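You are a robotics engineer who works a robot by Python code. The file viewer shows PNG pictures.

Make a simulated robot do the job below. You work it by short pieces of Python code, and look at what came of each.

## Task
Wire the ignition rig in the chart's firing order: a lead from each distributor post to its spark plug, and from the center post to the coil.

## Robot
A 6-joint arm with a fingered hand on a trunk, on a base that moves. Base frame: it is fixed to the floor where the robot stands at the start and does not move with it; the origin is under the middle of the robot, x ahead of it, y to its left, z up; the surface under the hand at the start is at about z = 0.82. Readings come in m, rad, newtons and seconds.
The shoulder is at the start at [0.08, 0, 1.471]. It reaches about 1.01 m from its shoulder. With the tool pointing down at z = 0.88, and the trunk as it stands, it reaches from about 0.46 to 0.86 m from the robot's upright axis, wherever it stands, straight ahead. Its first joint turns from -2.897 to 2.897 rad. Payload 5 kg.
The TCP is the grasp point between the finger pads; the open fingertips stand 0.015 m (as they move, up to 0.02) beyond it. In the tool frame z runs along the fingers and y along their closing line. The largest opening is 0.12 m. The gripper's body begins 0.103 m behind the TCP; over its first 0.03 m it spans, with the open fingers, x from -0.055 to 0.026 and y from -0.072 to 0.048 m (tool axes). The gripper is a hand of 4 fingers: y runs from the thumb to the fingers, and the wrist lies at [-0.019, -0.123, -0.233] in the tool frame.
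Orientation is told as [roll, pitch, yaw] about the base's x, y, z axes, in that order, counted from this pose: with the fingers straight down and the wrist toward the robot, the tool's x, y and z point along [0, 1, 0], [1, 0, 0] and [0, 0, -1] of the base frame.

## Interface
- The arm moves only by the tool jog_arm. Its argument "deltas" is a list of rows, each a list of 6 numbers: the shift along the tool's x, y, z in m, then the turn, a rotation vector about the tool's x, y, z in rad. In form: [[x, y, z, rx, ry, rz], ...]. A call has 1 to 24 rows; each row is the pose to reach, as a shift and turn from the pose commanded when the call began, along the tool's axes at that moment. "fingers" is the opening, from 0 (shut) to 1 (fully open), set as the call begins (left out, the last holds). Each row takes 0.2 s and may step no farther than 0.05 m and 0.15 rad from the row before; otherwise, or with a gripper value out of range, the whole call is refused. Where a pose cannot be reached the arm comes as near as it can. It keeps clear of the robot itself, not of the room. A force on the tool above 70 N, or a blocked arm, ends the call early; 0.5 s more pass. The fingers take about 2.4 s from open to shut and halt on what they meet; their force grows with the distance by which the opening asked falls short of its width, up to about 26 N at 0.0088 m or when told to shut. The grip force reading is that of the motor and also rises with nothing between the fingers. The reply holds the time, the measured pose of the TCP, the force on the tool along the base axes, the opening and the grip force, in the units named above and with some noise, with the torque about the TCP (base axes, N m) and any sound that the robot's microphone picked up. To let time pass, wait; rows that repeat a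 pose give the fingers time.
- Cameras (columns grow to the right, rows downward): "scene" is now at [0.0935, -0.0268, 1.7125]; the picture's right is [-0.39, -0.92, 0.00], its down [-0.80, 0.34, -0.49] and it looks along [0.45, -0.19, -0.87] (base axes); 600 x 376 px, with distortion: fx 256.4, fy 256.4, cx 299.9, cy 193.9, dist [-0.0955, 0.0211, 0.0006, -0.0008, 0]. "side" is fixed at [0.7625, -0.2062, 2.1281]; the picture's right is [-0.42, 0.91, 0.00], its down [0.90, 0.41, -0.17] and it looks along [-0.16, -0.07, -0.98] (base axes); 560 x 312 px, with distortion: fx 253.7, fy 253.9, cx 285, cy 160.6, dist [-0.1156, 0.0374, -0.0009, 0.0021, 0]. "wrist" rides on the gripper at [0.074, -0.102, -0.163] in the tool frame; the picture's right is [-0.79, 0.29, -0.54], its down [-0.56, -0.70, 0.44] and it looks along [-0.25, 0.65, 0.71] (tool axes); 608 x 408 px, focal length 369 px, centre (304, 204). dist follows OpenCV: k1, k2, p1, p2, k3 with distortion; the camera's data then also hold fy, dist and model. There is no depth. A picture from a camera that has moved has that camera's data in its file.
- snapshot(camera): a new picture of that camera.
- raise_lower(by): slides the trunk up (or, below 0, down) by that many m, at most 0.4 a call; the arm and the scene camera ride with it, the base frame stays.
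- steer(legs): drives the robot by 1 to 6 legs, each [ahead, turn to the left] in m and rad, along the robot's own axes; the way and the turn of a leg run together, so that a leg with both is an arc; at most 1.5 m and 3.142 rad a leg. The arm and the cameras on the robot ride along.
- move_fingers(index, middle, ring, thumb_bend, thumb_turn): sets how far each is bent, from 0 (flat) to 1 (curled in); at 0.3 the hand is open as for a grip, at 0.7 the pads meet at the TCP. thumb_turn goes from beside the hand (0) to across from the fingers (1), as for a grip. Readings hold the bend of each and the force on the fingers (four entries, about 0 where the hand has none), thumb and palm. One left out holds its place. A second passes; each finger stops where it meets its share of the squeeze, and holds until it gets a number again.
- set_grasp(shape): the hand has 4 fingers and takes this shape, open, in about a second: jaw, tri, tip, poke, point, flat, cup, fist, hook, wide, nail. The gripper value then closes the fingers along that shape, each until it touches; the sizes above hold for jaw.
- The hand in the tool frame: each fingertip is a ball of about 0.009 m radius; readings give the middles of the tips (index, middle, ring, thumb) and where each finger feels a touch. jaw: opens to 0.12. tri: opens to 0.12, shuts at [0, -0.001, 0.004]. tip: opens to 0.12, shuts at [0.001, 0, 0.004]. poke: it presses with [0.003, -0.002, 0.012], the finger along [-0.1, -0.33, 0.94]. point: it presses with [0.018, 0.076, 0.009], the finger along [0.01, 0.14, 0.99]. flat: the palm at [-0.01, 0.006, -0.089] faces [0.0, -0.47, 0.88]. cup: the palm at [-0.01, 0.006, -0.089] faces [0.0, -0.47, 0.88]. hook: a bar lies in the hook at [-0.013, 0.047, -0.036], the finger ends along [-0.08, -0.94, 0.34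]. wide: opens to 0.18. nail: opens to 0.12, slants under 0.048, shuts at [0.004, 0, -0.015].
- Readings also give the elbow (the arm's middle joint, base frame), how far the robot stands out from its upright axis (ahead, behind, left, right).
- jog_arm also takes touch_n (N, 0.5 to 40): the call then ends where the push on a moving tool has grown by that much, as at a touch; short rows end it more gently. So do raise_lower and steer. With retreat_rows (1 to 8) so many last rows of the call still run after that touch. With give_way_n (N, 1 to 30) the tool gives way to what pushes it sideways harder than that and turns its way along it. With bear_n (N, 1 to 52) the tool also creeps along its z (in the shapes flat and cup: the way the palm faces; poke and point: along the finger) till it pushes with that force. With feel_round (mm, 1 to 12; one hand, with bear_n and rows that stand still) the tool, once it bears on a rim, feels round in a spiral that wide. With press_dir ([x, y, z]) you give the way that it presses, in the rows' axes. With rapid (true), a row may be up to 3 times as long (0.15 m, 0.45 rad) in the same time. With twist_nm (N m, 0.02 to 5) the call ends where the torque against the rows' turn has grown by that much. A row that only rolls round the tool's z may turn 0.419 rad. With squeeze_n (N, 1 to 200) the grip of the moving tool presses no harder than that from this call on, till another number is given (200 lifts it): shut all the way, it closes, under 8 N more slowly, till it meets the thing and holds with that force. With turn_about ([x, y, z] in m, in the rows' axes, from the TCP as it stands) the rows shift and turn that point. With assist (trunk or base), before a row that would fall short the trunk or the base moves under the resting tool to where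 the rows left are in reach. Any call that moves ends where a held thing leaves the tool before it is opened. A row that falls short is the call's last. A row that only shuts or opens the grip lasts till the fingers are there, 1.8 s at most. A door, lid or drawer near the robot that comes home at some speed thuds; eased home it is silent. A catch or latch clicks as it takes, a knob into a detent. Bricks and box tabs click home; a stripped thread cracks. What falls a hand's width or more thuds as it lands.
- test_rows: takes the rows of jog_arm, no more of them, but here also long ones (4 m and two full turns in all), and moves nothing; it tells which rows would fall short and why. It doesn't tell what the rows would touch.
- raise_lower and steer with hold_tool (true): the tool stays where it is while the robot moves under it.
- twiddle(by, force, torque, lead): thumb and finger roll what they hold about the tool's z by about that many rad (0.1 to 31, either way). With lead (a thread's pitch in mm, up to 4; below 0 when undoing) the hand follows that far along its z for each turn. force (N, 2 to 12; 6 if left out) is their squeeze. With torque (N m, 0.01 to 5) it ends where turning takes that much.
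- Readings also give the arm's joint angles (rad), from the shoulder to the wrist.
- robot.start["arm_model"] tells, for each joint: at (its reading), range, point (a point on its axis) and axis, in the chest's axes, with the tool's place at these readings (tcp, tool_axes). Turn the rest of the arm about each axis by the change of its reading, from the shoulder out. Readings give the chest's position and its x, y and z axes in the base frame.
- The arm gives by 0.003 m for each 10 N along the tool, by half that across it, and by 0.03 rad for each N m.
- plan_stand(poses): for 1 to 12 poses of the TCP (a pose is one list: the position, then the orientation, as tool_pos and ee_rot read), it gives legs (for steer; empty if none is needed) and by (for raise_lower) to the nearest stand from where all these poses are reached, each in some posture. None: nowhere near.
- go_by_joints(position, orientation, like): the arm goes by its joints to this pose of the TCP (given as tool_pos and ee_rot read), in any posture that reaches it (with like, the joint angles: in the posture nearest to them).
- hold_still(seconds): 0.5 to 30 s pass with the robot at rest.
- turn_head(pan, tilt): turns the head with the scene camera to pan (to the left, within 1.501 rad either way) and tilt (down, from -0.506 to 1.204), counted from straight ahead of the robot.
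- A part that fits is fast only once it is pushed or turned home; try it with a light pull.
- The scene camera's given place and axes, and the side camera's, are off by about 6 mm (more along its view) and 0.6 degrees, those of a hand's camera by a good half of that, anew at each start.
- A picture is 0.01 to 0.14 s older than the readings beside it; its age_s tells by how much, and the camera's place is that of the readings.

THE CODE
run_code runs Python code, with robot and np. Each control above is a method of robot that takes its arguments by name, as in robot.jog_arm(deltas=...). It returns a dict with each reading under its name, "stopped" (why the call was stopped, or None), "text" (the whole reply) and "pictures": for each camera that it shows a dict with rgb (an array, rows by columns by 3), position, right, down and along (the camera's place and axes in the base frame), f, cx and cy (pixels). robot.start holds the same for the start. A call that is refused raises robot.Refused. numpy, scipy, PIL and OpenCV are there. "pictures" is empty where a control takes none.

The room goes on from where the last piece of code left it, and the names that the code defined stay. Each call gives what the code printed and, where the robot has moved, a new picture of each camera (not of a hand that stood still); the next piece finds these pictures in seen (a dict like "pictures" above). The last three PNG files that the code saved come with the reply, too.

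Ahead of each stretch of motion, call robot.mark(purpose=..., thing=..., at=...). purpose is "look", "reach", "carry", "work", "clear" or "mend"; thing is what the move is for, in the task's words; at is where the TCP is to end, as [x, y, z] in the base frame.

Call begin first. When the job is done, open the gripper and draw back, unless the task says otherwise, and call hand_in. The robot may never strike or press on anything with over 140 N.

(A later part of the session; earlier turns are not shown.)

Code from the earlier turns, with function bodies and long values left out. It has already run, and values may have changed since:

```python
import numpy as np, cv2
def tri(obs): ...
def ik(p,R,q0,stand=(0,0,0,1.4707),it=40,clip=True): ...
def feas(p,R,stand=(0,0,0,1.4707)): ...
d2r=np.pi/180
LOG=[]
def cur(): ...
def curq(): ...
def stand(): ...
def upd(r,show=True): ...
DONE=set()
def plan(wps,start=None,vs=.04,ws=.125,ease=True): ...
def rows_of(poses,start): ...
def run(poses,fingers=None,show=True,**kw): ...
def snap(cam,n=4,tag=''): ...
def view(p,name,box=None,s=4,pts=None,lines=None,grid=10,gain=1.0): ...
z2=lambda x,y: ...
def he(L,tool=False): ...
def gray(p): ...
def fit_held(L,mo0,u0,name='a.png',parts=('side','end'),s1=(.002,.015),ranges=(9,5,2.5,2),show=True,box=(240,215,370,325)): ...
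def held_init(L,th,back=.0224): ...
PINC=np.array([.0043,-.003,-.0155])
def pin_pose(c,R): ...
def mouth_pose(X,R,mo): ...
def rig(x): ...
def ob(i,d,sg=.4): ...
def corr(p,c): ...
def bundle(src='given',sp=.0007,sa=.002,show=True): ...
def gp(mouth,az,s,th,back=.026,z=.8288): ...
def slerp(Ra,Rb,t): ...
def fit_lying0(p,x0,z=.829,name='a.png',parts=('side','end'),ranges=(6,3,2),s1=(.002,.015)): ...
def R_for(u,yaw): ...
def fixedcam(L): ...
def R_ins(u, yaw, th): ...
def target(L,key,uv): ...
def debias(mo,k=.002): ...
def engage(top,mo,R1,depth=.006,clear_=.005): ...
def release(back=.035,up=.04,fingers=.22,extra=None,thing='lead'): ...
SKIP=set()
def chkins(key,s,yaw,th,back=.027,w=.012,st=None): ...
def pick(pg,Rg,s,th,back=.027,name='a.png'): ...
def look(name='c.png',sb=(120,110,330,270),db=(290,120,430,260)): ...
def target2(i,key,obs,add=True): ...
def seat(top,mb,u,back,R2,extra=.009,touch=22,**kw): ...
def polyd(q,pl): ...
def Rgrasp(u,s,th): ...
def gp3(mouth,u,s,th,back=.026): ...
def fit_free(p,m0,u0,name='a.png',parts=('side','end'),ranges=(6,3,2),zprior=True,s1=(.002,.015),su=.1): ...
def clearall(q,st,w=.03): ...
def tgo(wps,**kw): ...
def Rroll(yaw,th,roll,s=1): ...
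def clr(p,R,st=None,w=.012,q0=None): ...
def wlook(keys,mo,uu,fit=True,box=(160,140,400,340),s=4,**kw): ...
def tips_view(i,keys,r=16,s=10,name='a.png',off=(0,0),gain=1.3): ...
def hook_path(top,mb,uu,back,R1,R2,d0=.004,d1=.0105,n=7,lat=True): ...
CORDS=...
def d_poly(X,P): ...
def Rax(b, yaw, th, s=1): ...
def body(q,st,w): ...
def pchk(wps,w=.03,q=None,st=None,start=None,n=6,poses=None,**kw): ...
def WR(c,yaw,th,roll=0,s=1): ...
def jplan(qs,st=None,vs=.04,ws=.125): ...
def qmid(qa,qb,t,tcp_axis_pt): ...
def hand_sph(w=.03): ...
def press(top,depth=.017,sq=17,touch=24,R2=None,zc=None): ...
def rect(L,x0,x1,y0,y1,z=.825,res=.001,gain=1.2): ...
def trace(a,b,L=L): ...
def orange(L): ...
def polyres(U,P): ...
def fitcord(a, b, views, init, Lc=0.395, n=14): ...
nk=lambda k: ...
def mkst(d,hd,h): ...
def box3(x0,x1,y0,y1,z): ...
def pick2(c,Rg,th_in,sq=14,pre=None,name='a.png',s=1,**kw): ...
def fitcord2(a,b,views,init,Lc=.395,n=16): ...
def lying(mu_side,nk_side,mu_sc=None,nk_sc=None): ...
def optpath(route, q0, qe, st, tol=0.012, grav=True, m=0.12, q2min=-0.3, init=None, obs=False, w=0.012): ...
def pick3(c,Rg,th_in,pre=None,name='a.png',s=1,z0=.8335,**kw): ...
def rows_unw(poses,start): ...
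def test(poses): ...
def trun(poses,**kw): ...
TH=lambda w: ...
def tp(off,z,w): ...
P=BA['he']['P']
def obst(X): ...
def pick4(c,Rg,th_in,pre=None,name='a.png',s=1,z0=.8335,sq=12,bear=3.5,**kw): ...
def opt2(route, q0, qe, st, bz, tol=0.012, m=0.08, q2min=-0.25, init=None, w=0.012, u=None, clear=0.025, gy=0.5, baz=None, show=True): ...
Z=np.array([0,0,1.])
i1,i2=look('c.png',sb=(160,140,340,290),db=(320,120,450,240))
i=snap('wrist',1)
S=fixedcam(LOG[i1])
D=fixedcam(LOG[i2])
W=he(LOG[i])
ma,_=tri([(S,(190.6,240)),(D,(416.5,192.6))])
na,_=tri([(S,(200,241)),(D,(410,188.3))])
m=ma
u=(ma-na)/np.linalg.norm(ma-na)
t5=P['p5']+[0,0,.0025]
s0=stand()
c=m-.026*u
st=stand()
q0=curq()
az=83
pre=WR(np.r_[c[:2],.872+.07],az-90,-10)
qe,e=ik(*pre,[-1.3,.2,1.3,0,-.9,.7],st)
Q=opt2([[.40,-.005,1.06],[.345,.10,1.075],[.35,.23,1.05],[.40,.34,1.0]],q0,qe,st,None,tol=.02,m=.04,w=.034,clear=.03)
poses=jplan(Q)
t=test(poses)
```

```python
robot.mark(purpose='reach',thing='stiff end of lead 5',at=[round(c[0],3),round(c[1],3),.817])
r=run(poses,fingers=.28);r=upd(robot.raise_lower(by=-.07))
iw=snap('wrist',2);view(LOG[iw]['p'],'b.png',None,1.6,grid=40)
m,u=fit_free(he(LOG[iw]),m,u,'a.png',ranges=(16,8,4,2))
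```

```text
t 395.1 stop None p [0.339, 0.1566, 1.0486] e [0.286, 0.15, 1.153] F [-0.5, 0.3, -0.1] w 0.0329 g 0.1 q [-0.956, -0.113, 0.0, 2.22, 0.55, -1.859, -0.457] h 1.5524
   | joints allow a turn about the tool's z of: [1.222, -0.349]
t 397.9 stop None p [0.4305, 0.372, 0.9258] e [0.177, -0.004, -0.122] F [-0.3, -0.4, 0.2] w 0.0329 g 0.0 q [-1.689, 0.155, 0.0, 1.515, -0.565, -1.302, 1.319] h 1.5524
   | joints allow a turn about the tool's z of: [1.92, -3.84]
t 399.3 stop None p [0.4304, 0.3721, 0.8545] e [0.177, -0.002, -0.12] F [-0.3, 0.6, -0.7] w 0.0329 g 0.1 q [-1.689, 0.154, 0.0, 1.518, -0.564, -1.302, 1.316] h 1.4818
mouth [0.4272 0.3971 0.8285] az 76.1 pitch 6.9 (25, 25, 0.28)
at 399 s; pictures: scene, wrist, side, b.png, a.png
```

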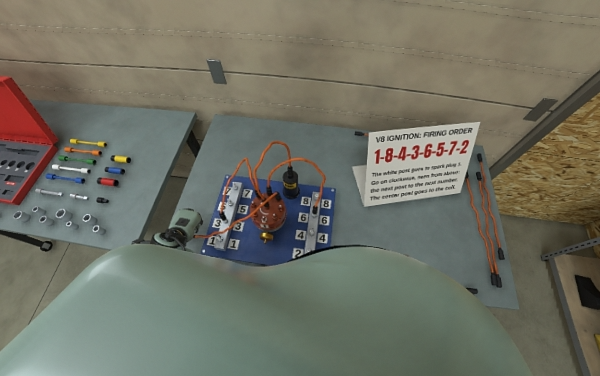

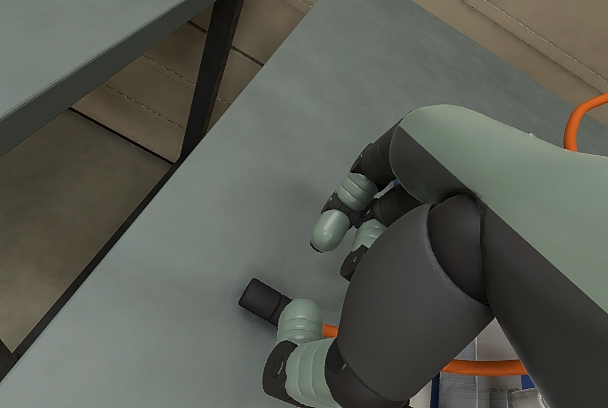

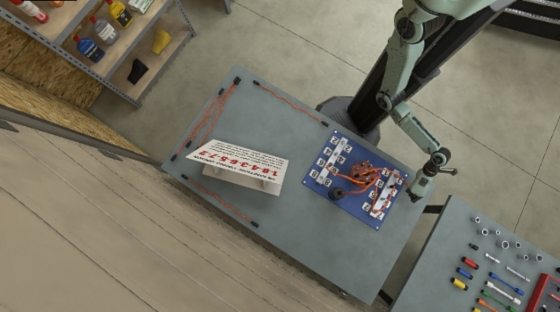

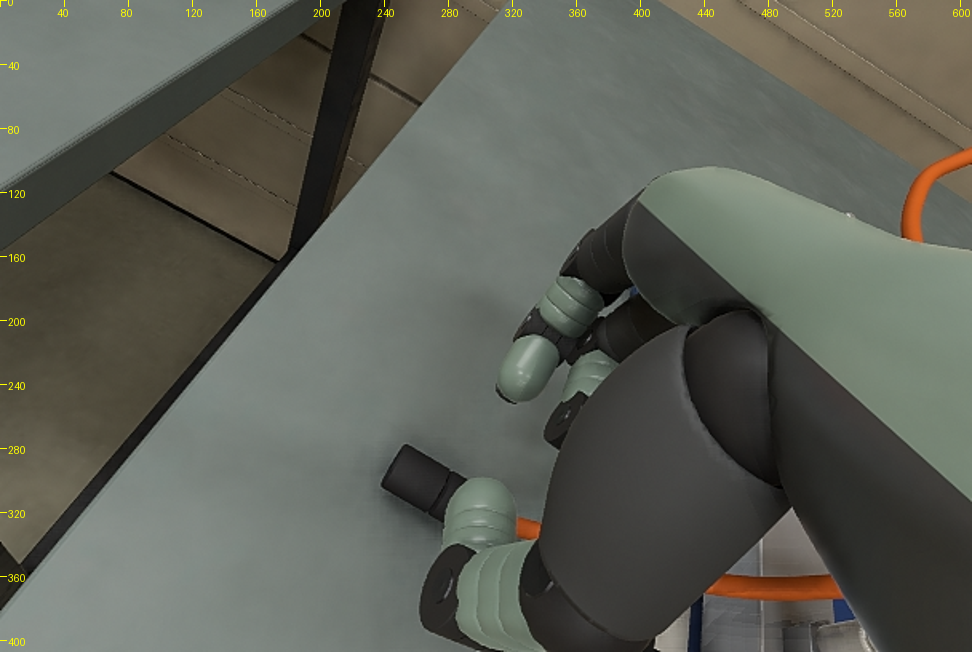

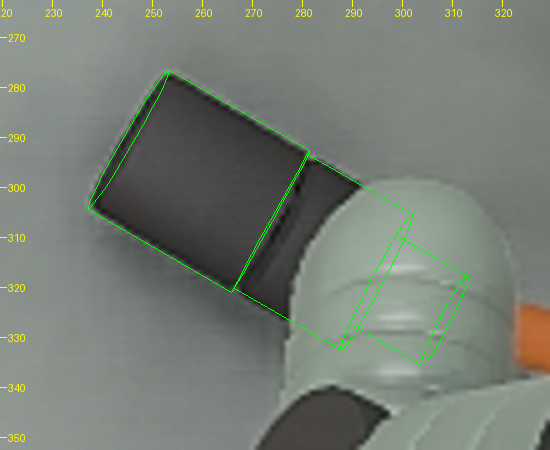

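```python
az=np.arctan2(u[1],u[0])/d2r
Rg=Rroll(az-90+2,-10,2)
mo,uu=pick4(m-.026*u,Rg,73,sq=14)
```

```text
touch True [[0.4483, 0.3645, 0.8296], [0.3955, 0.3743, 0.8301]] F [-0.1, -0.6, 1.1] [None, None, None, [-0.0034, -0.0283, -0.0061]]
t 404.6 stop None p [0.4231, 0.3701, 0.8123] e [0.176, -0.03, -0.212] F [-0.7, 0.4, 1.9] w 0.0106 g 14.1 q [-1.735, 0.171, 0.0, 1.36, -0.653, -1.257, 1.518] h 1.4818
   | mean force: [-0.7, 0.69, 3.37]
   | touch: [[0.0028, 0.0064, -0.0148], -, -, [0.003, -0.0104, -0.0157]]
   | joints allow a turn about the tool's z of: [1.745, -3.665]
held mouth [ 0.0255 -0.0047 -0.0201] u [ 0.9749 -0.1161 -0.1898] th 101.0 uy -6.7 back 0.0223 off [0.0001 0.0006 0.    ] (25, 25, 0.14)
at 405 s; pictures: scene, wrist, side, a.png
```

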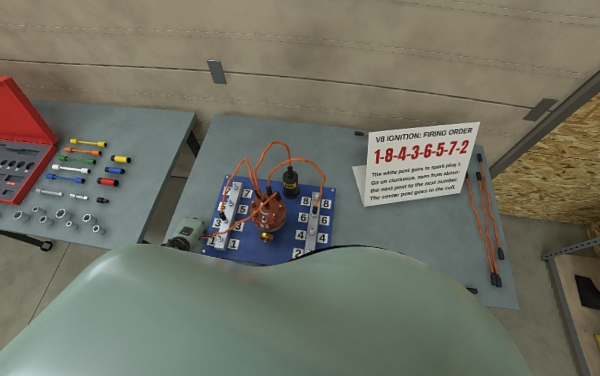

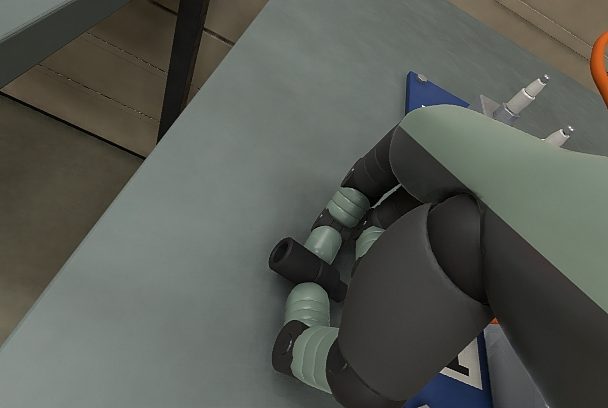

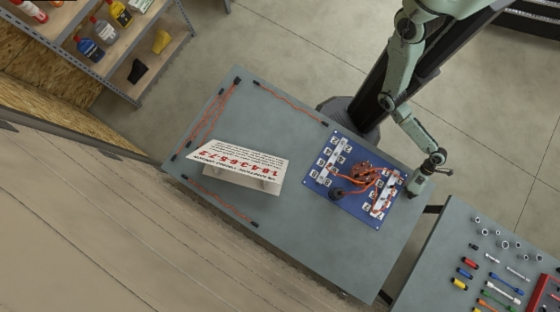

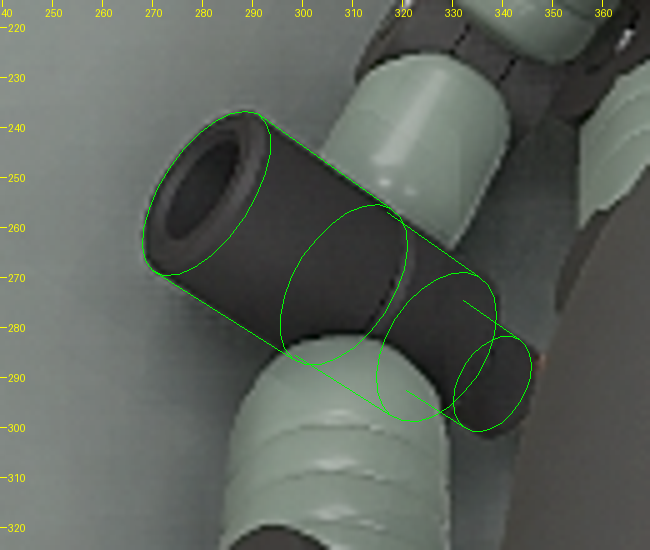

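```python
SKIP.update({'cH','p5'})
p,R=cur();c=p+R@PINC
for yaw,th in [(-10,62),(-5,64),(-5,70),(0,70)]:
    pr=pin_pose(t5+[0,0,.011],Rroll(yaw,th,0));q=feas(*pr,stand());print(yaw,th,clr(*pr),None if q is None else q.round(2))
R1=Rroll(-8,62,0)
wps=[WR(c+[0,0,.02],-11,-8,2),WR([.43,.375,.90],-5,15,0),WR([.455,.35,.975],0,42,0),WR([.50,.295,1.0],-3,57,0),WR([.535,.235,.99],-8,62,0)]
ps=plan(wps,vs=.03,ws=.1);pchk(None,poses=ps,w=.012);print(test(ps))
```

```text
-10 62 ([('cA', (-10, 3)), ('p3', (13, 3)), ('p7', (25, 0))], 0.27, 0.8) [-1.54  0.8   0.32 -1.04 -1.74  0.89]
-5 64 ([('cA', (-10, 3)), ('p3', (10, 21)), ('p7', (27, 0))], 0.27, 0.7) [-1.56  0.7   0.5  -1.11 -1.74  0.76]
-5 70 None None
0 70 ([('cA', (-8, 3)), ('p3', (6, 21)), ('p7', (29, 0))], 0.3, 0.73) [-1.59  0.73  0.36 -1.18 -1.7   0.76]
rows 16 bad [] marg 0.09 jump 0.1 q2min 0.18 [('table', (16, 24, 0)), ('p3', (28, 3, 15)), ('board', (30, 22, 0)), ('cA', (42, 24, 15)), ('p1', (51, 9, 0)), ('railL', (55, 22, 0))] qend [-1.56  0.62  0.88 -1.14 -1.91  0.53]
every row is in reach
at 405 s; pictures: scene, wrist, side
```

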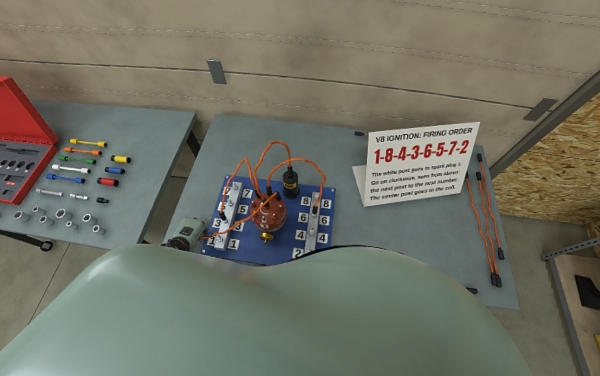

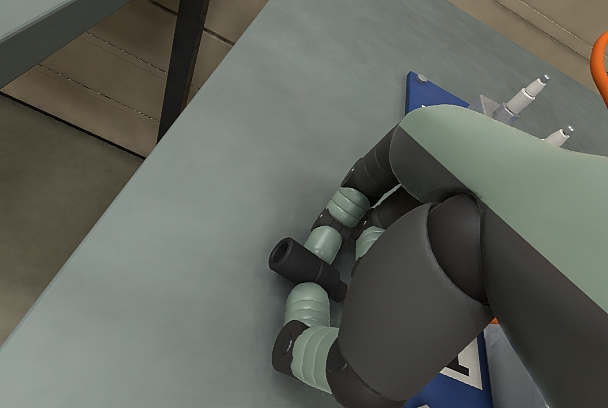

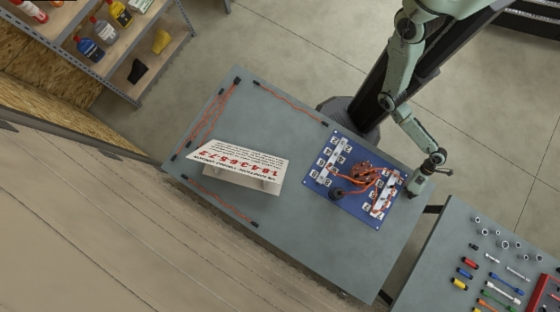

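```python
robot.mark(purpose='carry',thing='lead 5 to spark plug 5',at=pin_pose(t5+[0,0,.011],R1)[0].round(3).tolist())
r=run([(p+[0,0,.005],R)]+ps)
i,mo,uu=wlook(['p5','p7','p3'],mo,uu,ranges=(14,8,4,2))
i1,i2=look('c.png',sb=(150,120,340,280),db=(320,120,450,240))
```

```text
t 408.4 stop None p [0.5371, 0.2211, 0.9867] e [-1.085, 0.003, -0.139] F [0.8, -0.3, -0.2] w 0.0101 g 14.0 q [-1.562, 0.627, 0.0, 0.876, -1.134, -1.906, 0.525] h 1.4818
   | touch: [[0.0052, 0.0067, -0.0146], -, -, [0.0031, -0.0114, -0.0174]]
   | joints allow a turn about the tool's z of: [0.349, -1.92]
held mouth [ 0.0256 -0.0034 -0.0195] u [ 0.9832 -0.0615 -0.172 ] th 99.9 uy -3.5 back 0.0222 off [0.0001 0.0008 0.0002] (25, 25, 0.24)
{'p5': (167.4, 231.3), 'p7': (221.5, 155.2), 'p3': (83.0, 350.2)}
at 409 s; pictures: scene, wrist, side, b.png, a.png, c.png
```

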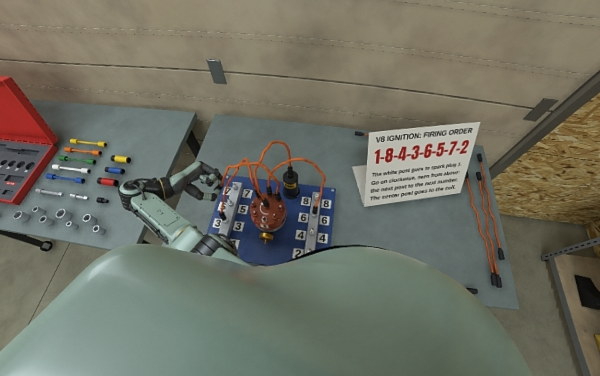

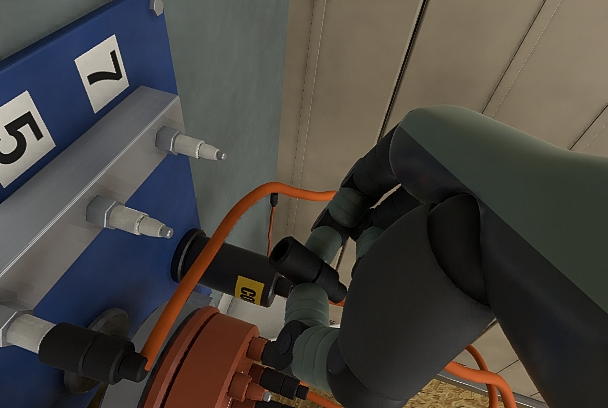

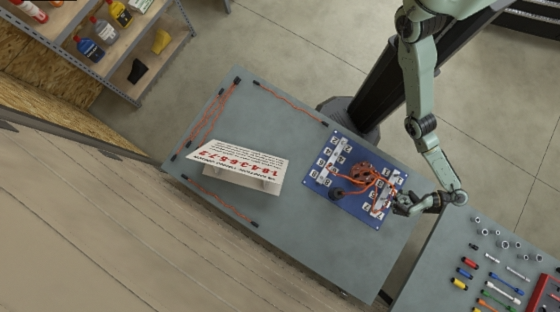

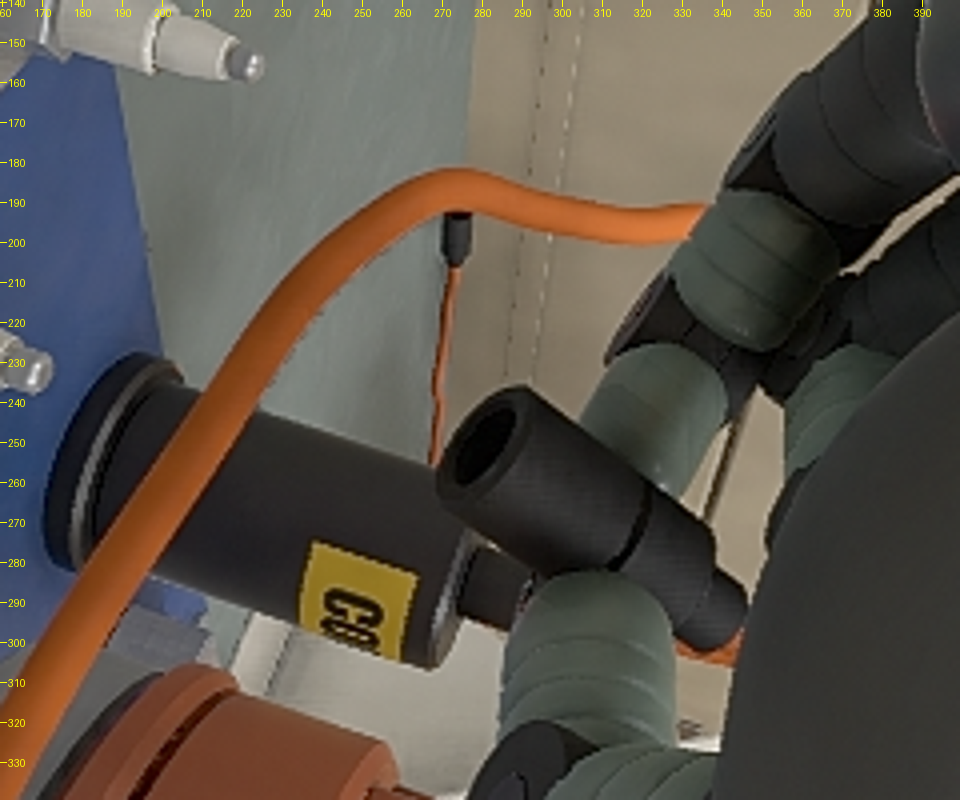

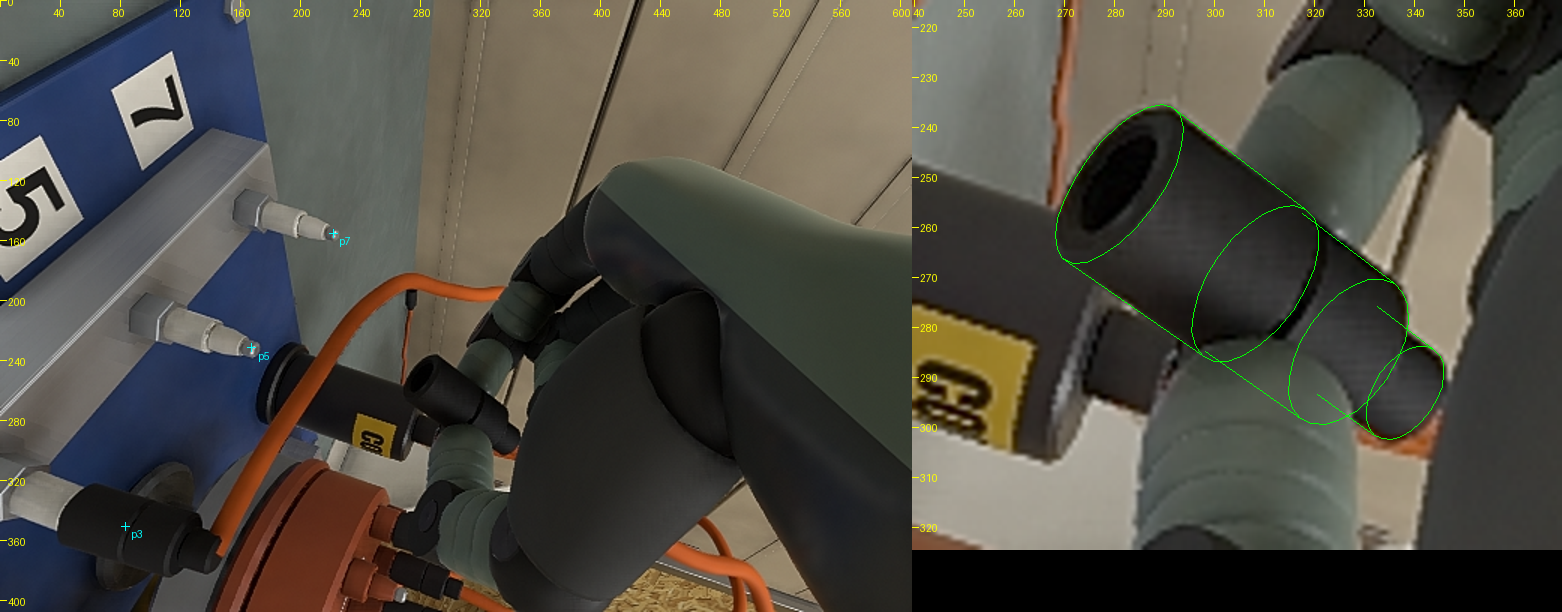

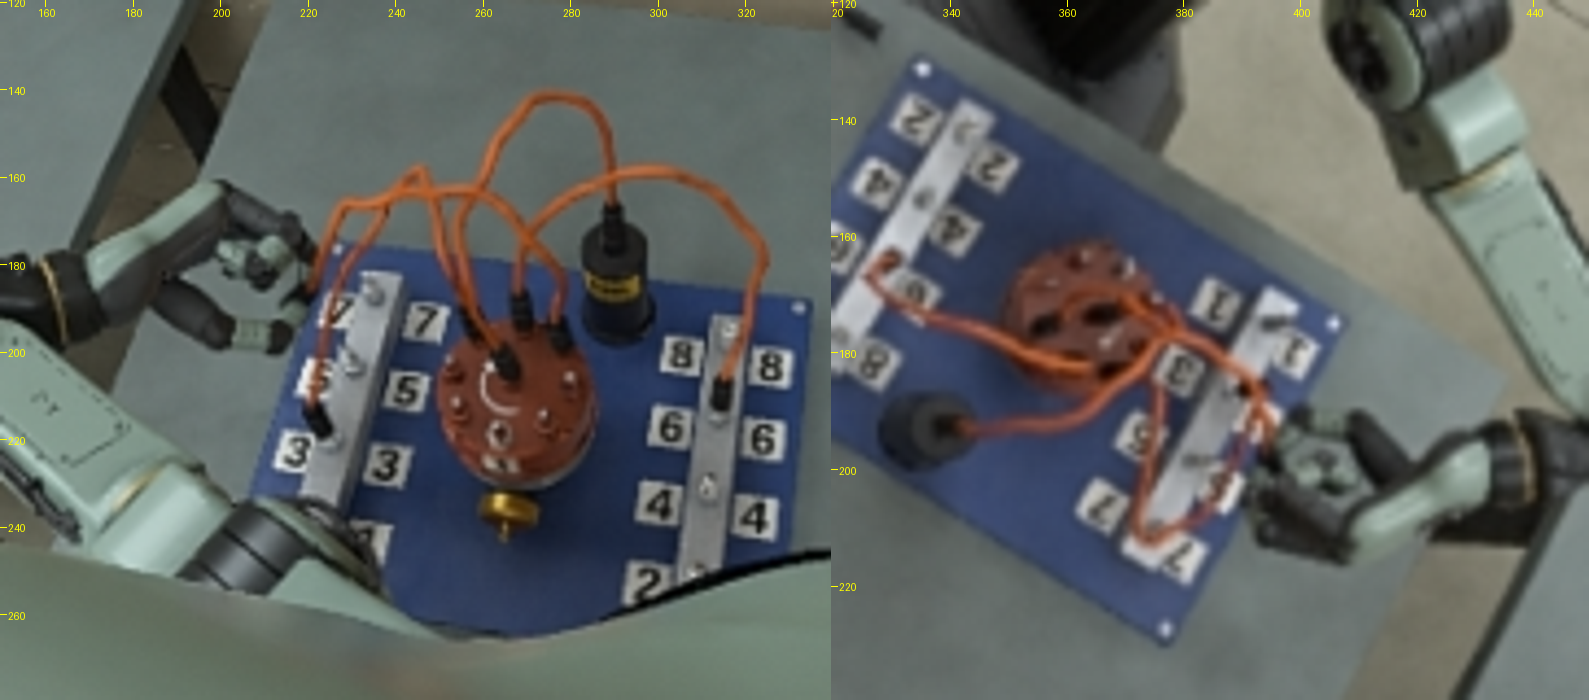

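```python
S=fixedcam(LOG[i1]);D=fixedcam(LOG[i2]);W=he(LOG[i])
CORDS['A']=fitcord2(nk('p3'),nk('d3'),[(S,[(222,205),(225,190),(230,179),(237,169),(245,158.5),(249,174),(254,187)],.002),(D,[(389,201),(383,208),(374,212),(372.5,206),(375,193)],.003),(W,[(160,330),(185,280),(215,235),(245,199),(272,186),(300,193),(330,196)],.0015)],CORDS['A'][1:-1])
print(CORDS['A'][:8].round(3).tolist())
top=target2(i,'p5',{'p5':(167.6,232.0),'p7':(221.5,155.6)},add=False);print(top)
R1=Rroll(-9,62,0);mb=debias(mo,.0012)
pa=mouth_pose(top+[.006,.052,.011],R1,mb);print(pa[0]+R1@PINC)
ps=plan([mouth_pose(top+[.005,.047,.045],R1,mb),pa],vs=.018,ws=.06,ease=False);pchk(None,poses=ps,w=.012);print(test(ps))
A,B=hook_path(top,mb,uu,.0222,R1,Rroll(-8,60,0),n=5);pchk(None,poses=A+B,w=.012)
```

```text
cost 17.4
[[0.47, 0.235, 0.932], [0.496, 0.236, 0.932], [0.522, 0.237, 0.933], [0.548, 0.236, 0.935], [0.573, 0.229, 0.939], [0.594, 0.218, 0.948], [0.609, 0.201, 0.962], [0.623, 0.187, 0.978]]
pnp res 0.1 shift [-0.0003 -0.0002  0.0002]
[0.5391 0.2255 0.9078]
[0.5439 0.263  0.9356]
rows 4 bad [2, 3] marg 0.13 jump 0.44 q2min 0.7 [('cA', (-1, 24, 3)), ('p3', (14, 3, 3)), ('p7', (59, 0, 3)), ('railL', (72, 24, 3)), ('p1', (87, 3, 3)), ('cap', (95, 25, 3))] qend [-1.57  0.7   0.63 -1.05 -1.86  0.72]
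would fall short: row 4, 5 (row 4: the arm is stretched; short by 0.017 m and 0.0 rad; the last pose is in reach with the trunk moved by -0.15 m; with assist the robot looks for a place from which the rows are in reach)
tilt 38 az -93
rows 10 bad [] marg 0.18 jump 0.14 q2min 0.61 [('cA', (-12, 21, 4)), ('p3', (7, 4, 0)), ('p7', (20, 20, 4)), ('railL', (43, 24, 9)), ('cap', (62, 25, 0)), ('d4', (77, 25, 0))] qend [-1.55  0.66  0.61 -1.06 -1.77  0.76]
at 409 s; pictures: scene, wrist, side
```

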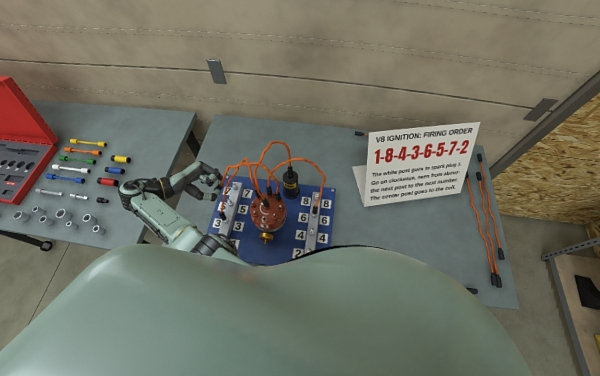

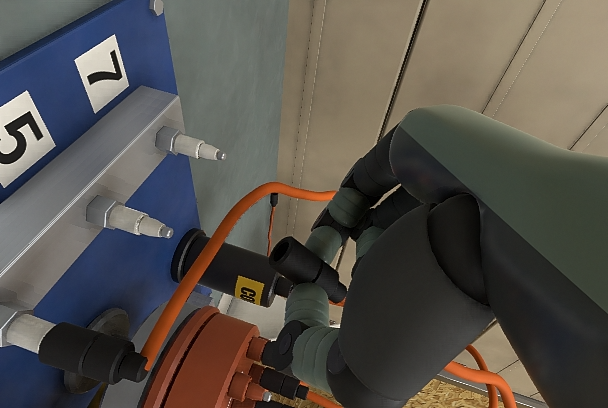

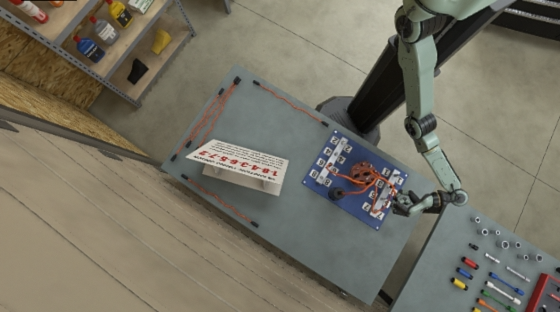

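```python
s0=stand();st2=(*s0[:3],s0[3]-.055)
for yaw in (-9,-5):
  R1=Rroll(yaw,62,0);pa=mouth_pose(top+[.005,.052,.011],R1,mb)
  ps=plan([(pa[0]+[0,0,.055],R1)],vs=.018,ws=.06,ease=False);q=pchk(None,poses=ps,w=.012,n=2)
  A,B=hook_path(top,mb,uu,.0222,R1,Rroll(yaw,60,0),n=5)
  sw=plan([A[0]],start=pa,vs=.006,ease=False)
  pchk(None,poses=sw+A[1:]+B,w=.012,q=q,st=st2,n=3)
```

```text
rows 2 bad [] marg 0.11 jump 0.13 q2min 0.69 [('p3', (38, 3, 0)), ('cA', (41, 24, 0))] qend [-1.58  0.76  0.63 -1.09 -1.88  0.65]
tilt 38 az -93
rows 19 bad [] marg 0.1 jump 0.05 q2min 0.55 [('cA', (-12, 21, 13)), ('p3', (7, 4, 9)), ('p7', (20, 20, 13))] qend [-1.54  0.6   0.89 -1.11 -1.89  0.57]
rows 2 bad [] marg 0.12 jump 0.06 q2min 0.66 [('p3', (37, 3, 0)), ('cA', (41, 24, 0))] qend [-1.59  0.69  0.75 -1.13 -1.86  0.57]
tilt 38 az -89
rows 19 bad [] marg 0.14 jump 0.04 q2min 0.51 [('cA', (-15, 21, 13)), ('p3', (5, 4, 9)), ('p7', (22, 20, 13))] qend [-1.55  0.55  0.98 -1.13 -1.85  0.51]
at 409 s; pictures: none, as the robot has not moved
```

```python
R1=Rroll(-9,62,0);pa=mouth_pose(top+[.005,.052,.012],R1,mb)
r=trun(plan([(pa[0]+[0,0,.055],R1)],vs=.018,ws=.06,ease=False));r=upd(robot.raise_lower(by=-.055))
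p,R=cur();print('mouth-top',p+R@mb-top)
ps=plan([mouth_pose(top+[0.001,.02,.012],R1,mb),mouth_pose(top+[0,-.003,.0115],R1,mb)],vs=.008,ease=False)
r=trun(ps,touch_n=5)
i,mo,uu=wlook(['p5','p7'],mo,uu,box=(200,180,380,330),s=5)
```

```text
t 409.4 stop None p [0.5432, 0.2464, 0.988] e [-1.084, -0.005, -0.154] F [-0.9, 0.2, 0.3] w 0.0101 g 13.9 q [-1.576, 0.749, 0.0, 0.649, -1.103, -1.885, 0.641] h 1.4818
   | touch: [[0.0046, 0.0058, -0.0153], -, -, [0.0032, -0.011, -0.0171]]
   | joints allow a turn about the tool's z of: [0.175, -1.745]
t 410.6 stop None p [0.542, 0.2446, 0.9336] e [-1.082, -0.004, -0.151] F [0.0, 0.7, 0.3] w 0.0101 g 14.1 q [-1.576, 0.745, 0.0, 0.658, -1.101, -1.887, 0.639] h 1.4276
   | touch: [[0.0053, 0.0067, -0.015], -, -, [0.0032, -0.0104, -0.0162]]
mouth-top [0.0035 0.0496 0.0125]
t 413.0 stop None p [0.5394, 0.1921, 0.9331] e [-1.081, -0.003, -0.162] F [-0.8, 0.6, -0.4] w 0.0101 g 13.9 q [-1.529, 0.564, 0.0, 0.99, -1.155, -1.913, 0.478] h 1.4276
   | touch: [[0.0044, 0.0059, -0.0151], -, -, [0.0027, -0.0108, -0.0166]]
   | joints allow a turn about the tool's z of: [0.524, -1.396]
held mouth [ 0.0259 -0.003  -0.0181] u [ 0.9934 -0.0388 -0.108 ] th 96.2 uy -2.2 back 0.0223 off [0.     0.0007 0.0002] (23, 25, 0.21)
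{'p5': (251.1, 240.8), 'p7': (295.3, 149.6)}
at 413 s; pictures: scene, wrist, side, b.png, a.png
```

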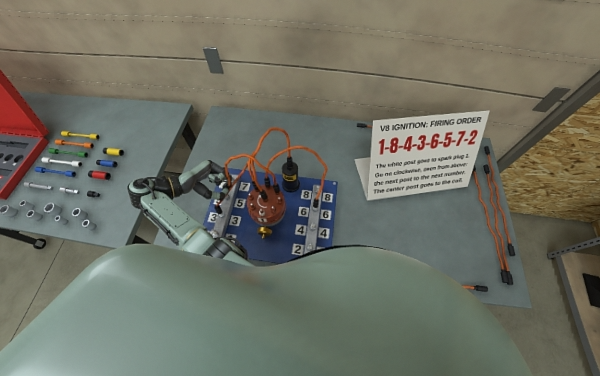

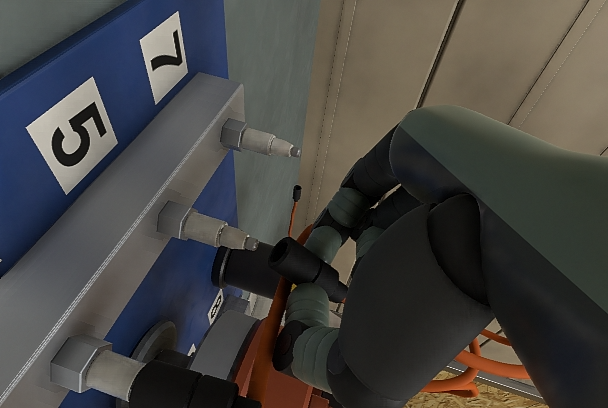

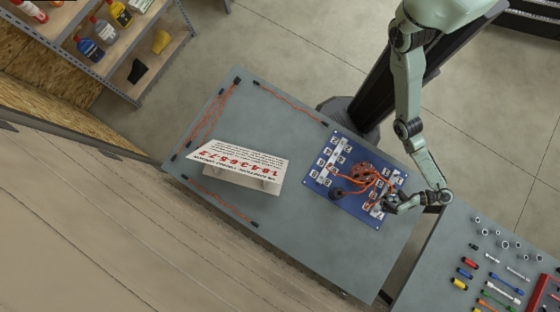

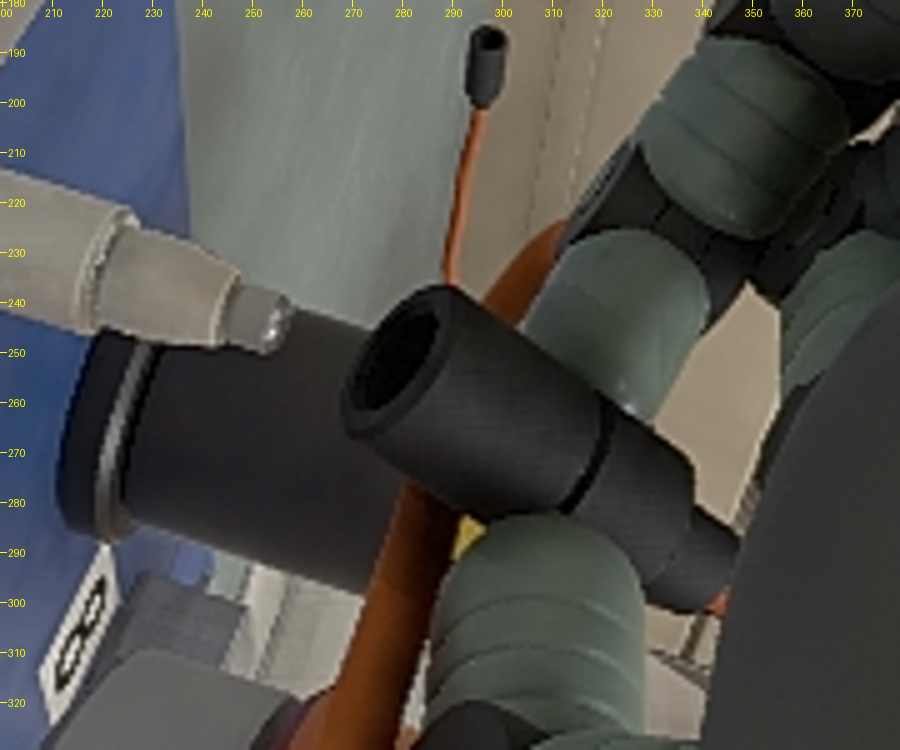

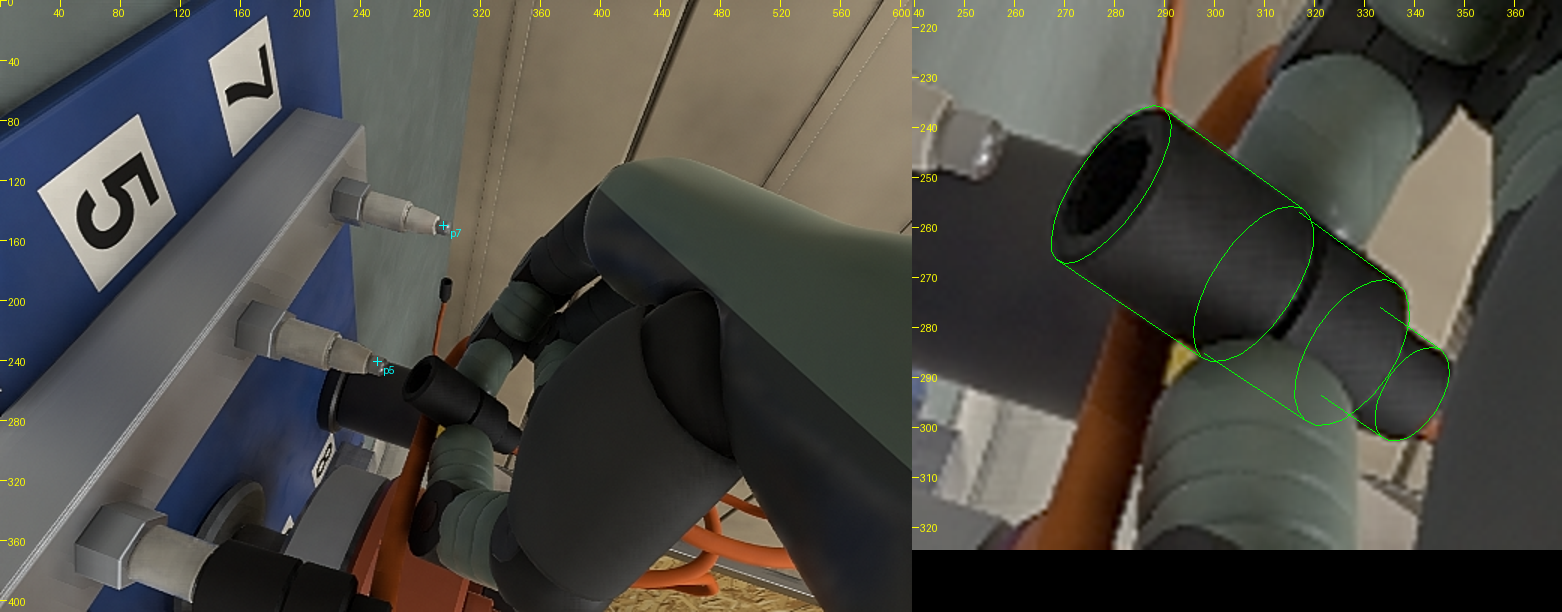

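```python
tips_view(i,['p5','p7'],r=16,s=14,name='b.png')
```

```text
at 413 s; pictures: b.png
```

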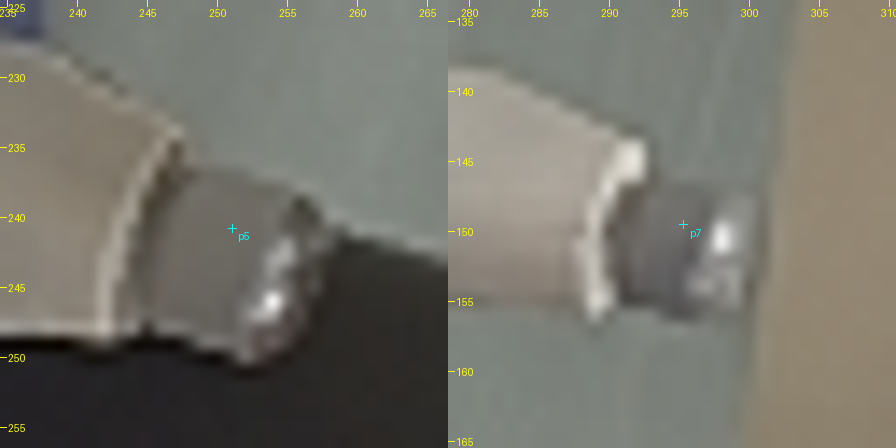

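```python
top=target2(i,'p5',{'p5':(250.9,243.2),'p7':(295.2,151.3)},add=False)
mb=debias(mo,.0012);p,R1=cur()
A,B=hook_path(top,mb,uu,.0223,R1,Rroll(-9,61,0),n=5)
ps=plan([A[0]],vs=.004,ws=.06,ease=False)+A[1:]+B
robot.mark(purpose='work',thing='lead 5 boot onto spark plug 5',at=(ps[-1][0]-[0,0,.008]).round(3).tolist())
r=trun(ps,touch_n=8)
i=snap('wrist',1);view(LOG[i]['p'],'a.png',(180,170,380,330),5,gain=1.4)
```

```text
pnp res 0.1 shift [-0.0011 -0.0003  0.0003]
tilt 34 az -96
t 415.8 stop None p [0.5383, 0.2076, 0.9151] e [-1.066, 0.0, -0.15] F [1.7, -2.6, 4.2] w 0.0083 g 13.6 q [-1.545, 0.609, 0.0, 0.866, -1.117, -1.883, 0.567] h 1.4278
   | touch: [[0.0048, 0.0069, -0.0153], -, -, [0.0019, -0.0101, -0.0167]]
   | joints allow a turn about the tool's z of: [0.349, -1.92]
at 416 s; pictures: scene, wrist, side, a.png
```

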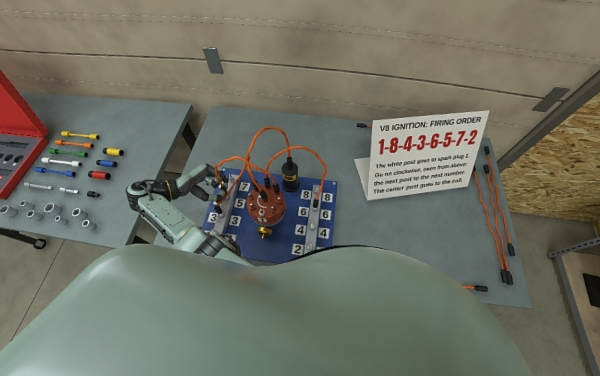

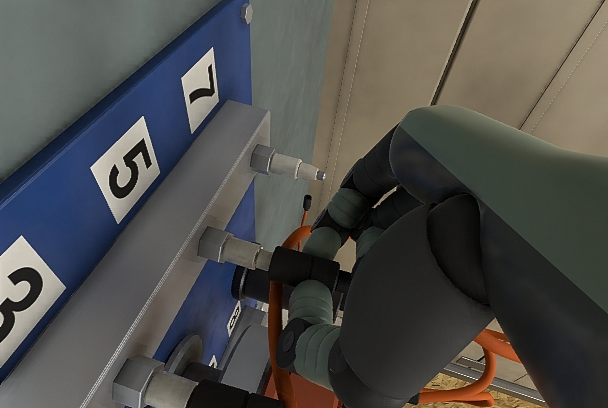

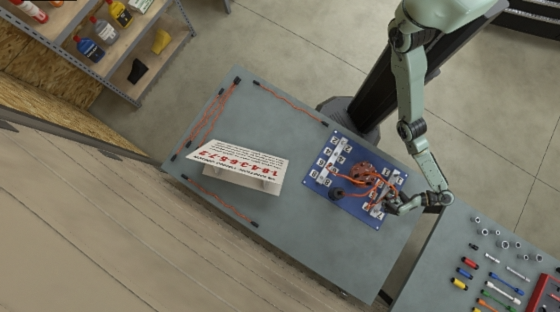

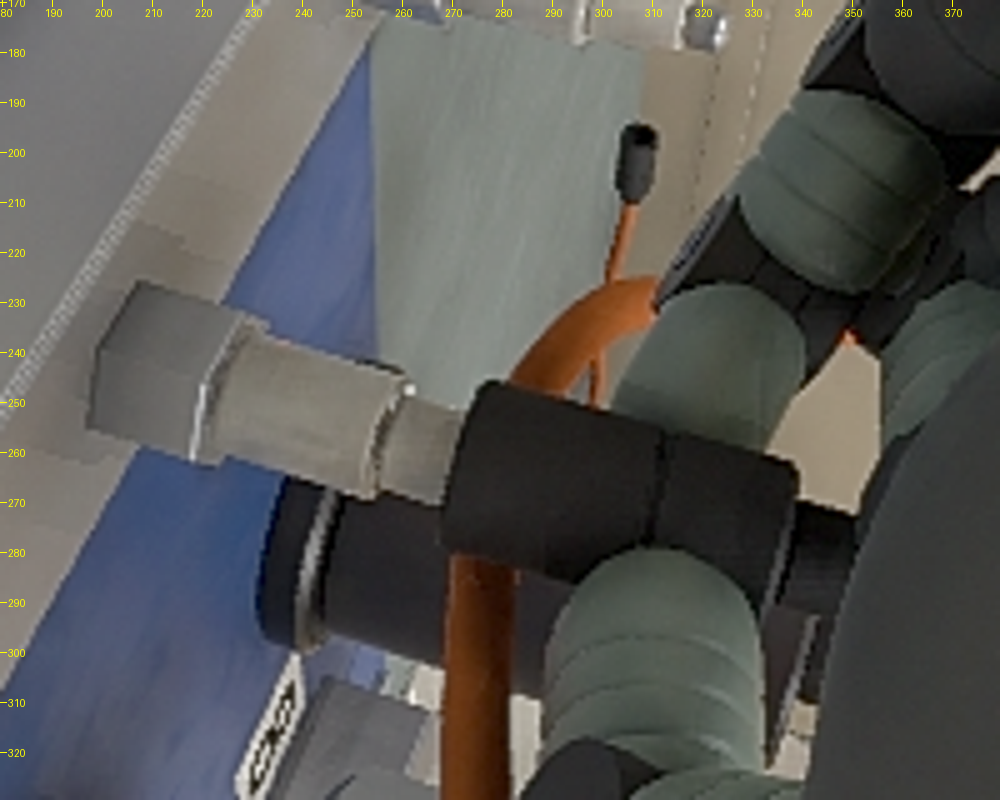

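```python
r=press(top,depth=.014)
i=snap('wrist',1);view(LOG[i]['p'],'a.png',(100,170,400,408),3.6,gain=1.4)
```

```text
pinch-top [-0.0005 -0.0014  0.0122]
rows 6 bad [] marg 0.13 jump 0.01 q2min 0.61 [('cA', (-14, 23, 2)), ('p3', (10, 21, 5)), ('p7', (20, 20, 5))] qend [-1.54  0.62  0.8  -1.1  -1.86  0.62]
t 417.4 stop None p [0.5404, 0.2105, 0.9062] e [-1.06, 0.0, -0.154] F [3.0, -4.9, 14.2] w 0.0067 g 16.7 q [-1.543, 0.628, 0.0, 0.803, -1.101, -1.864, 0.613] h 1.428
   | touch: [[0.0086, 0.0056, -0.0128], -, -, [0.0011, -0.008, -0.0173]]
   | joints allow a turn about the tool's z of: [0.175, -1.92]
   | heard: snap
at 418 s; pictures: scene, wrist, side, a.png
```

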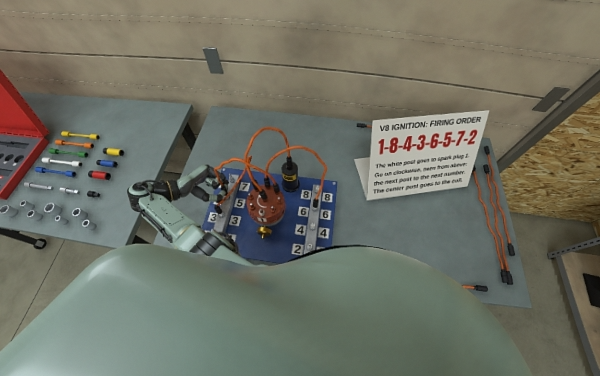

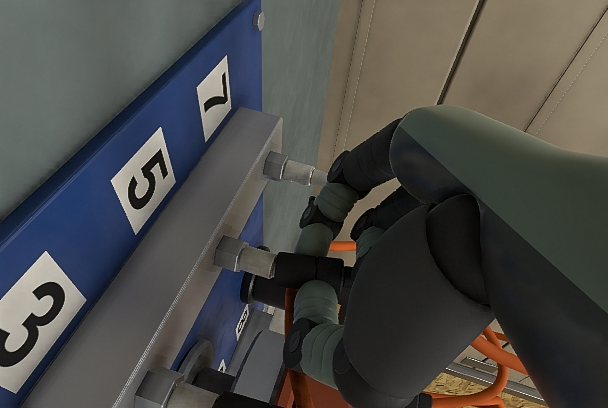

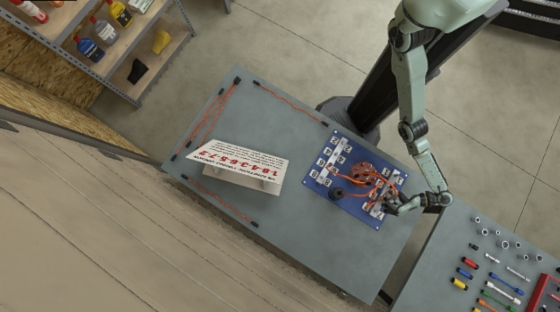

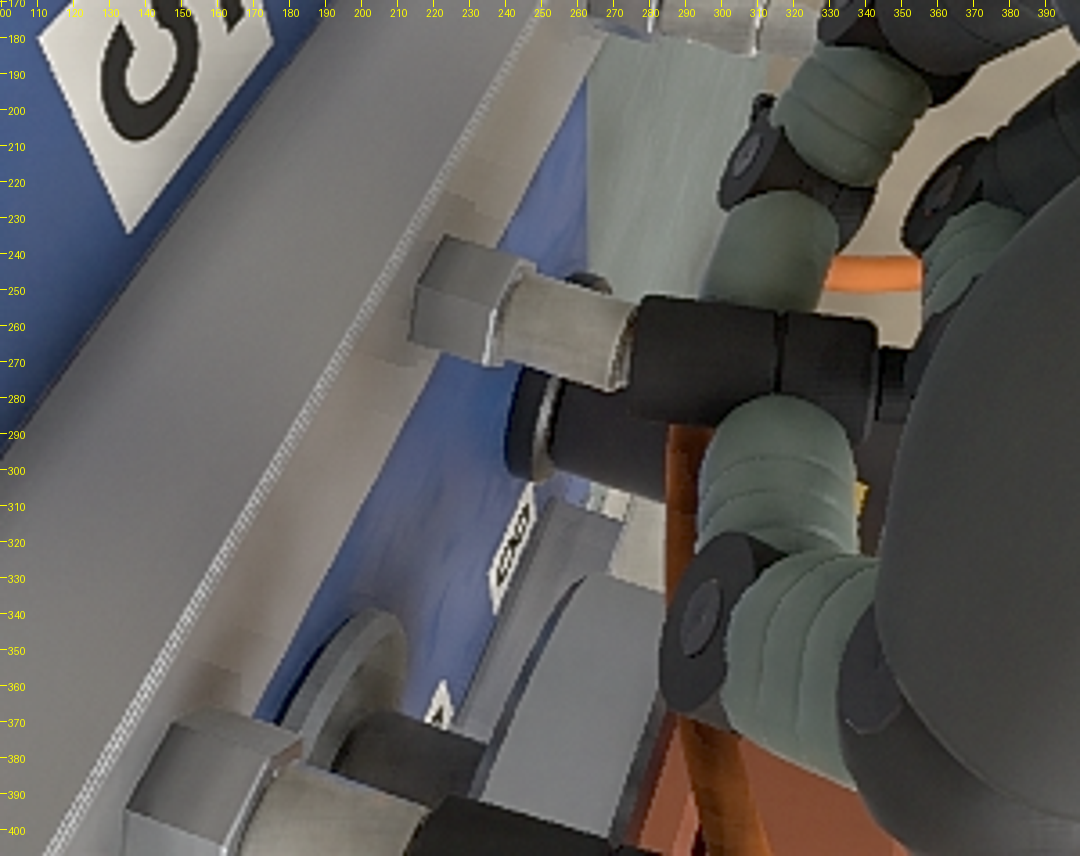

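```python
DONE.add('p5');p,R=cur();bk=-R[:,2]*[1,1,0];bk/=np.linalg.norm(bk)
wps=[(p+Z*.008+bk*.002,R),(p+Z*.018+bk*.02,Rroll(-7,58,0)),(p+Z*.045+bk*.055,Rroll(-3,48,0)),(p+Z*.10+bk*.085+[-.02,0,0],Rroll(0,30,0))]
ps=plan(wps,vs=.018,ws=.1,ease=False);pchk(None,poses=ps,w=.026);t=test(ps);print(t)
if 'every row' in t:
    robot.mark(purpose='clear',thing='lead 5 boot on spark plug 5',at=ps[-1][0].round(3).tolist())
    r=upd(robot.jog_arm(deltas=rows_of([(p+Z*.003,R)]*2,(p,R)),fingers=.23))
    r=run(ps);SKIP.clear()
    i1,i2=look('c.png',sb=(170,100,350,260),db=(320,130,440,240))
    i=snap('wrist',1);view(LOG[i]['p'],'a.png',None,1.6,grid=40,gain=1.3)
```

```text
rows 8 bad [] marg 0.12 jump 0.11 q2min 0.53 [('cA', (-6, 19, 0)), ('p3', (11, 3, 0)), ('p7', (27, 0, 0)), ('railL', (47, 24, 0)), ('p1', (81, 21, 0)), ('board', (84, 24, 0))] qend [-1.57  0.53  1.52 -0.86 -1.88  0.44]
every row is in reach
t 418.4 stop None p [0.538, 0.2129, 0.9034] e [-1.069, 0.003, -0.152] F [-0.3, 1.9, -0.7] w 0.0296 g 0.2 q [-1.548, 0.628, 0.0, 0.798, -1.1, -1.866, 0.611] h 1.428
   | touch: [-, [-0.0168, 0.0055, -0.028], -, -]
   | joints allow a turn about the tool's z of: [0.175, -1.92]
t 420.6 stop None p [0.5347, 0.2921, 1.0076] e [-0.516, 0.001, 0.001] F [0.2, -0.3, 0.2] w 0.0283 g 0.0 q [-1.564, 0.524, 0.0, 1.536, -0.855, -1.883, 0.429] h 1.4272
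   | joints allow a turn about the tool's z of: [0.524, -1.396]
at 421 s; pictures: scene, wrist, side, c.png, a.png
```

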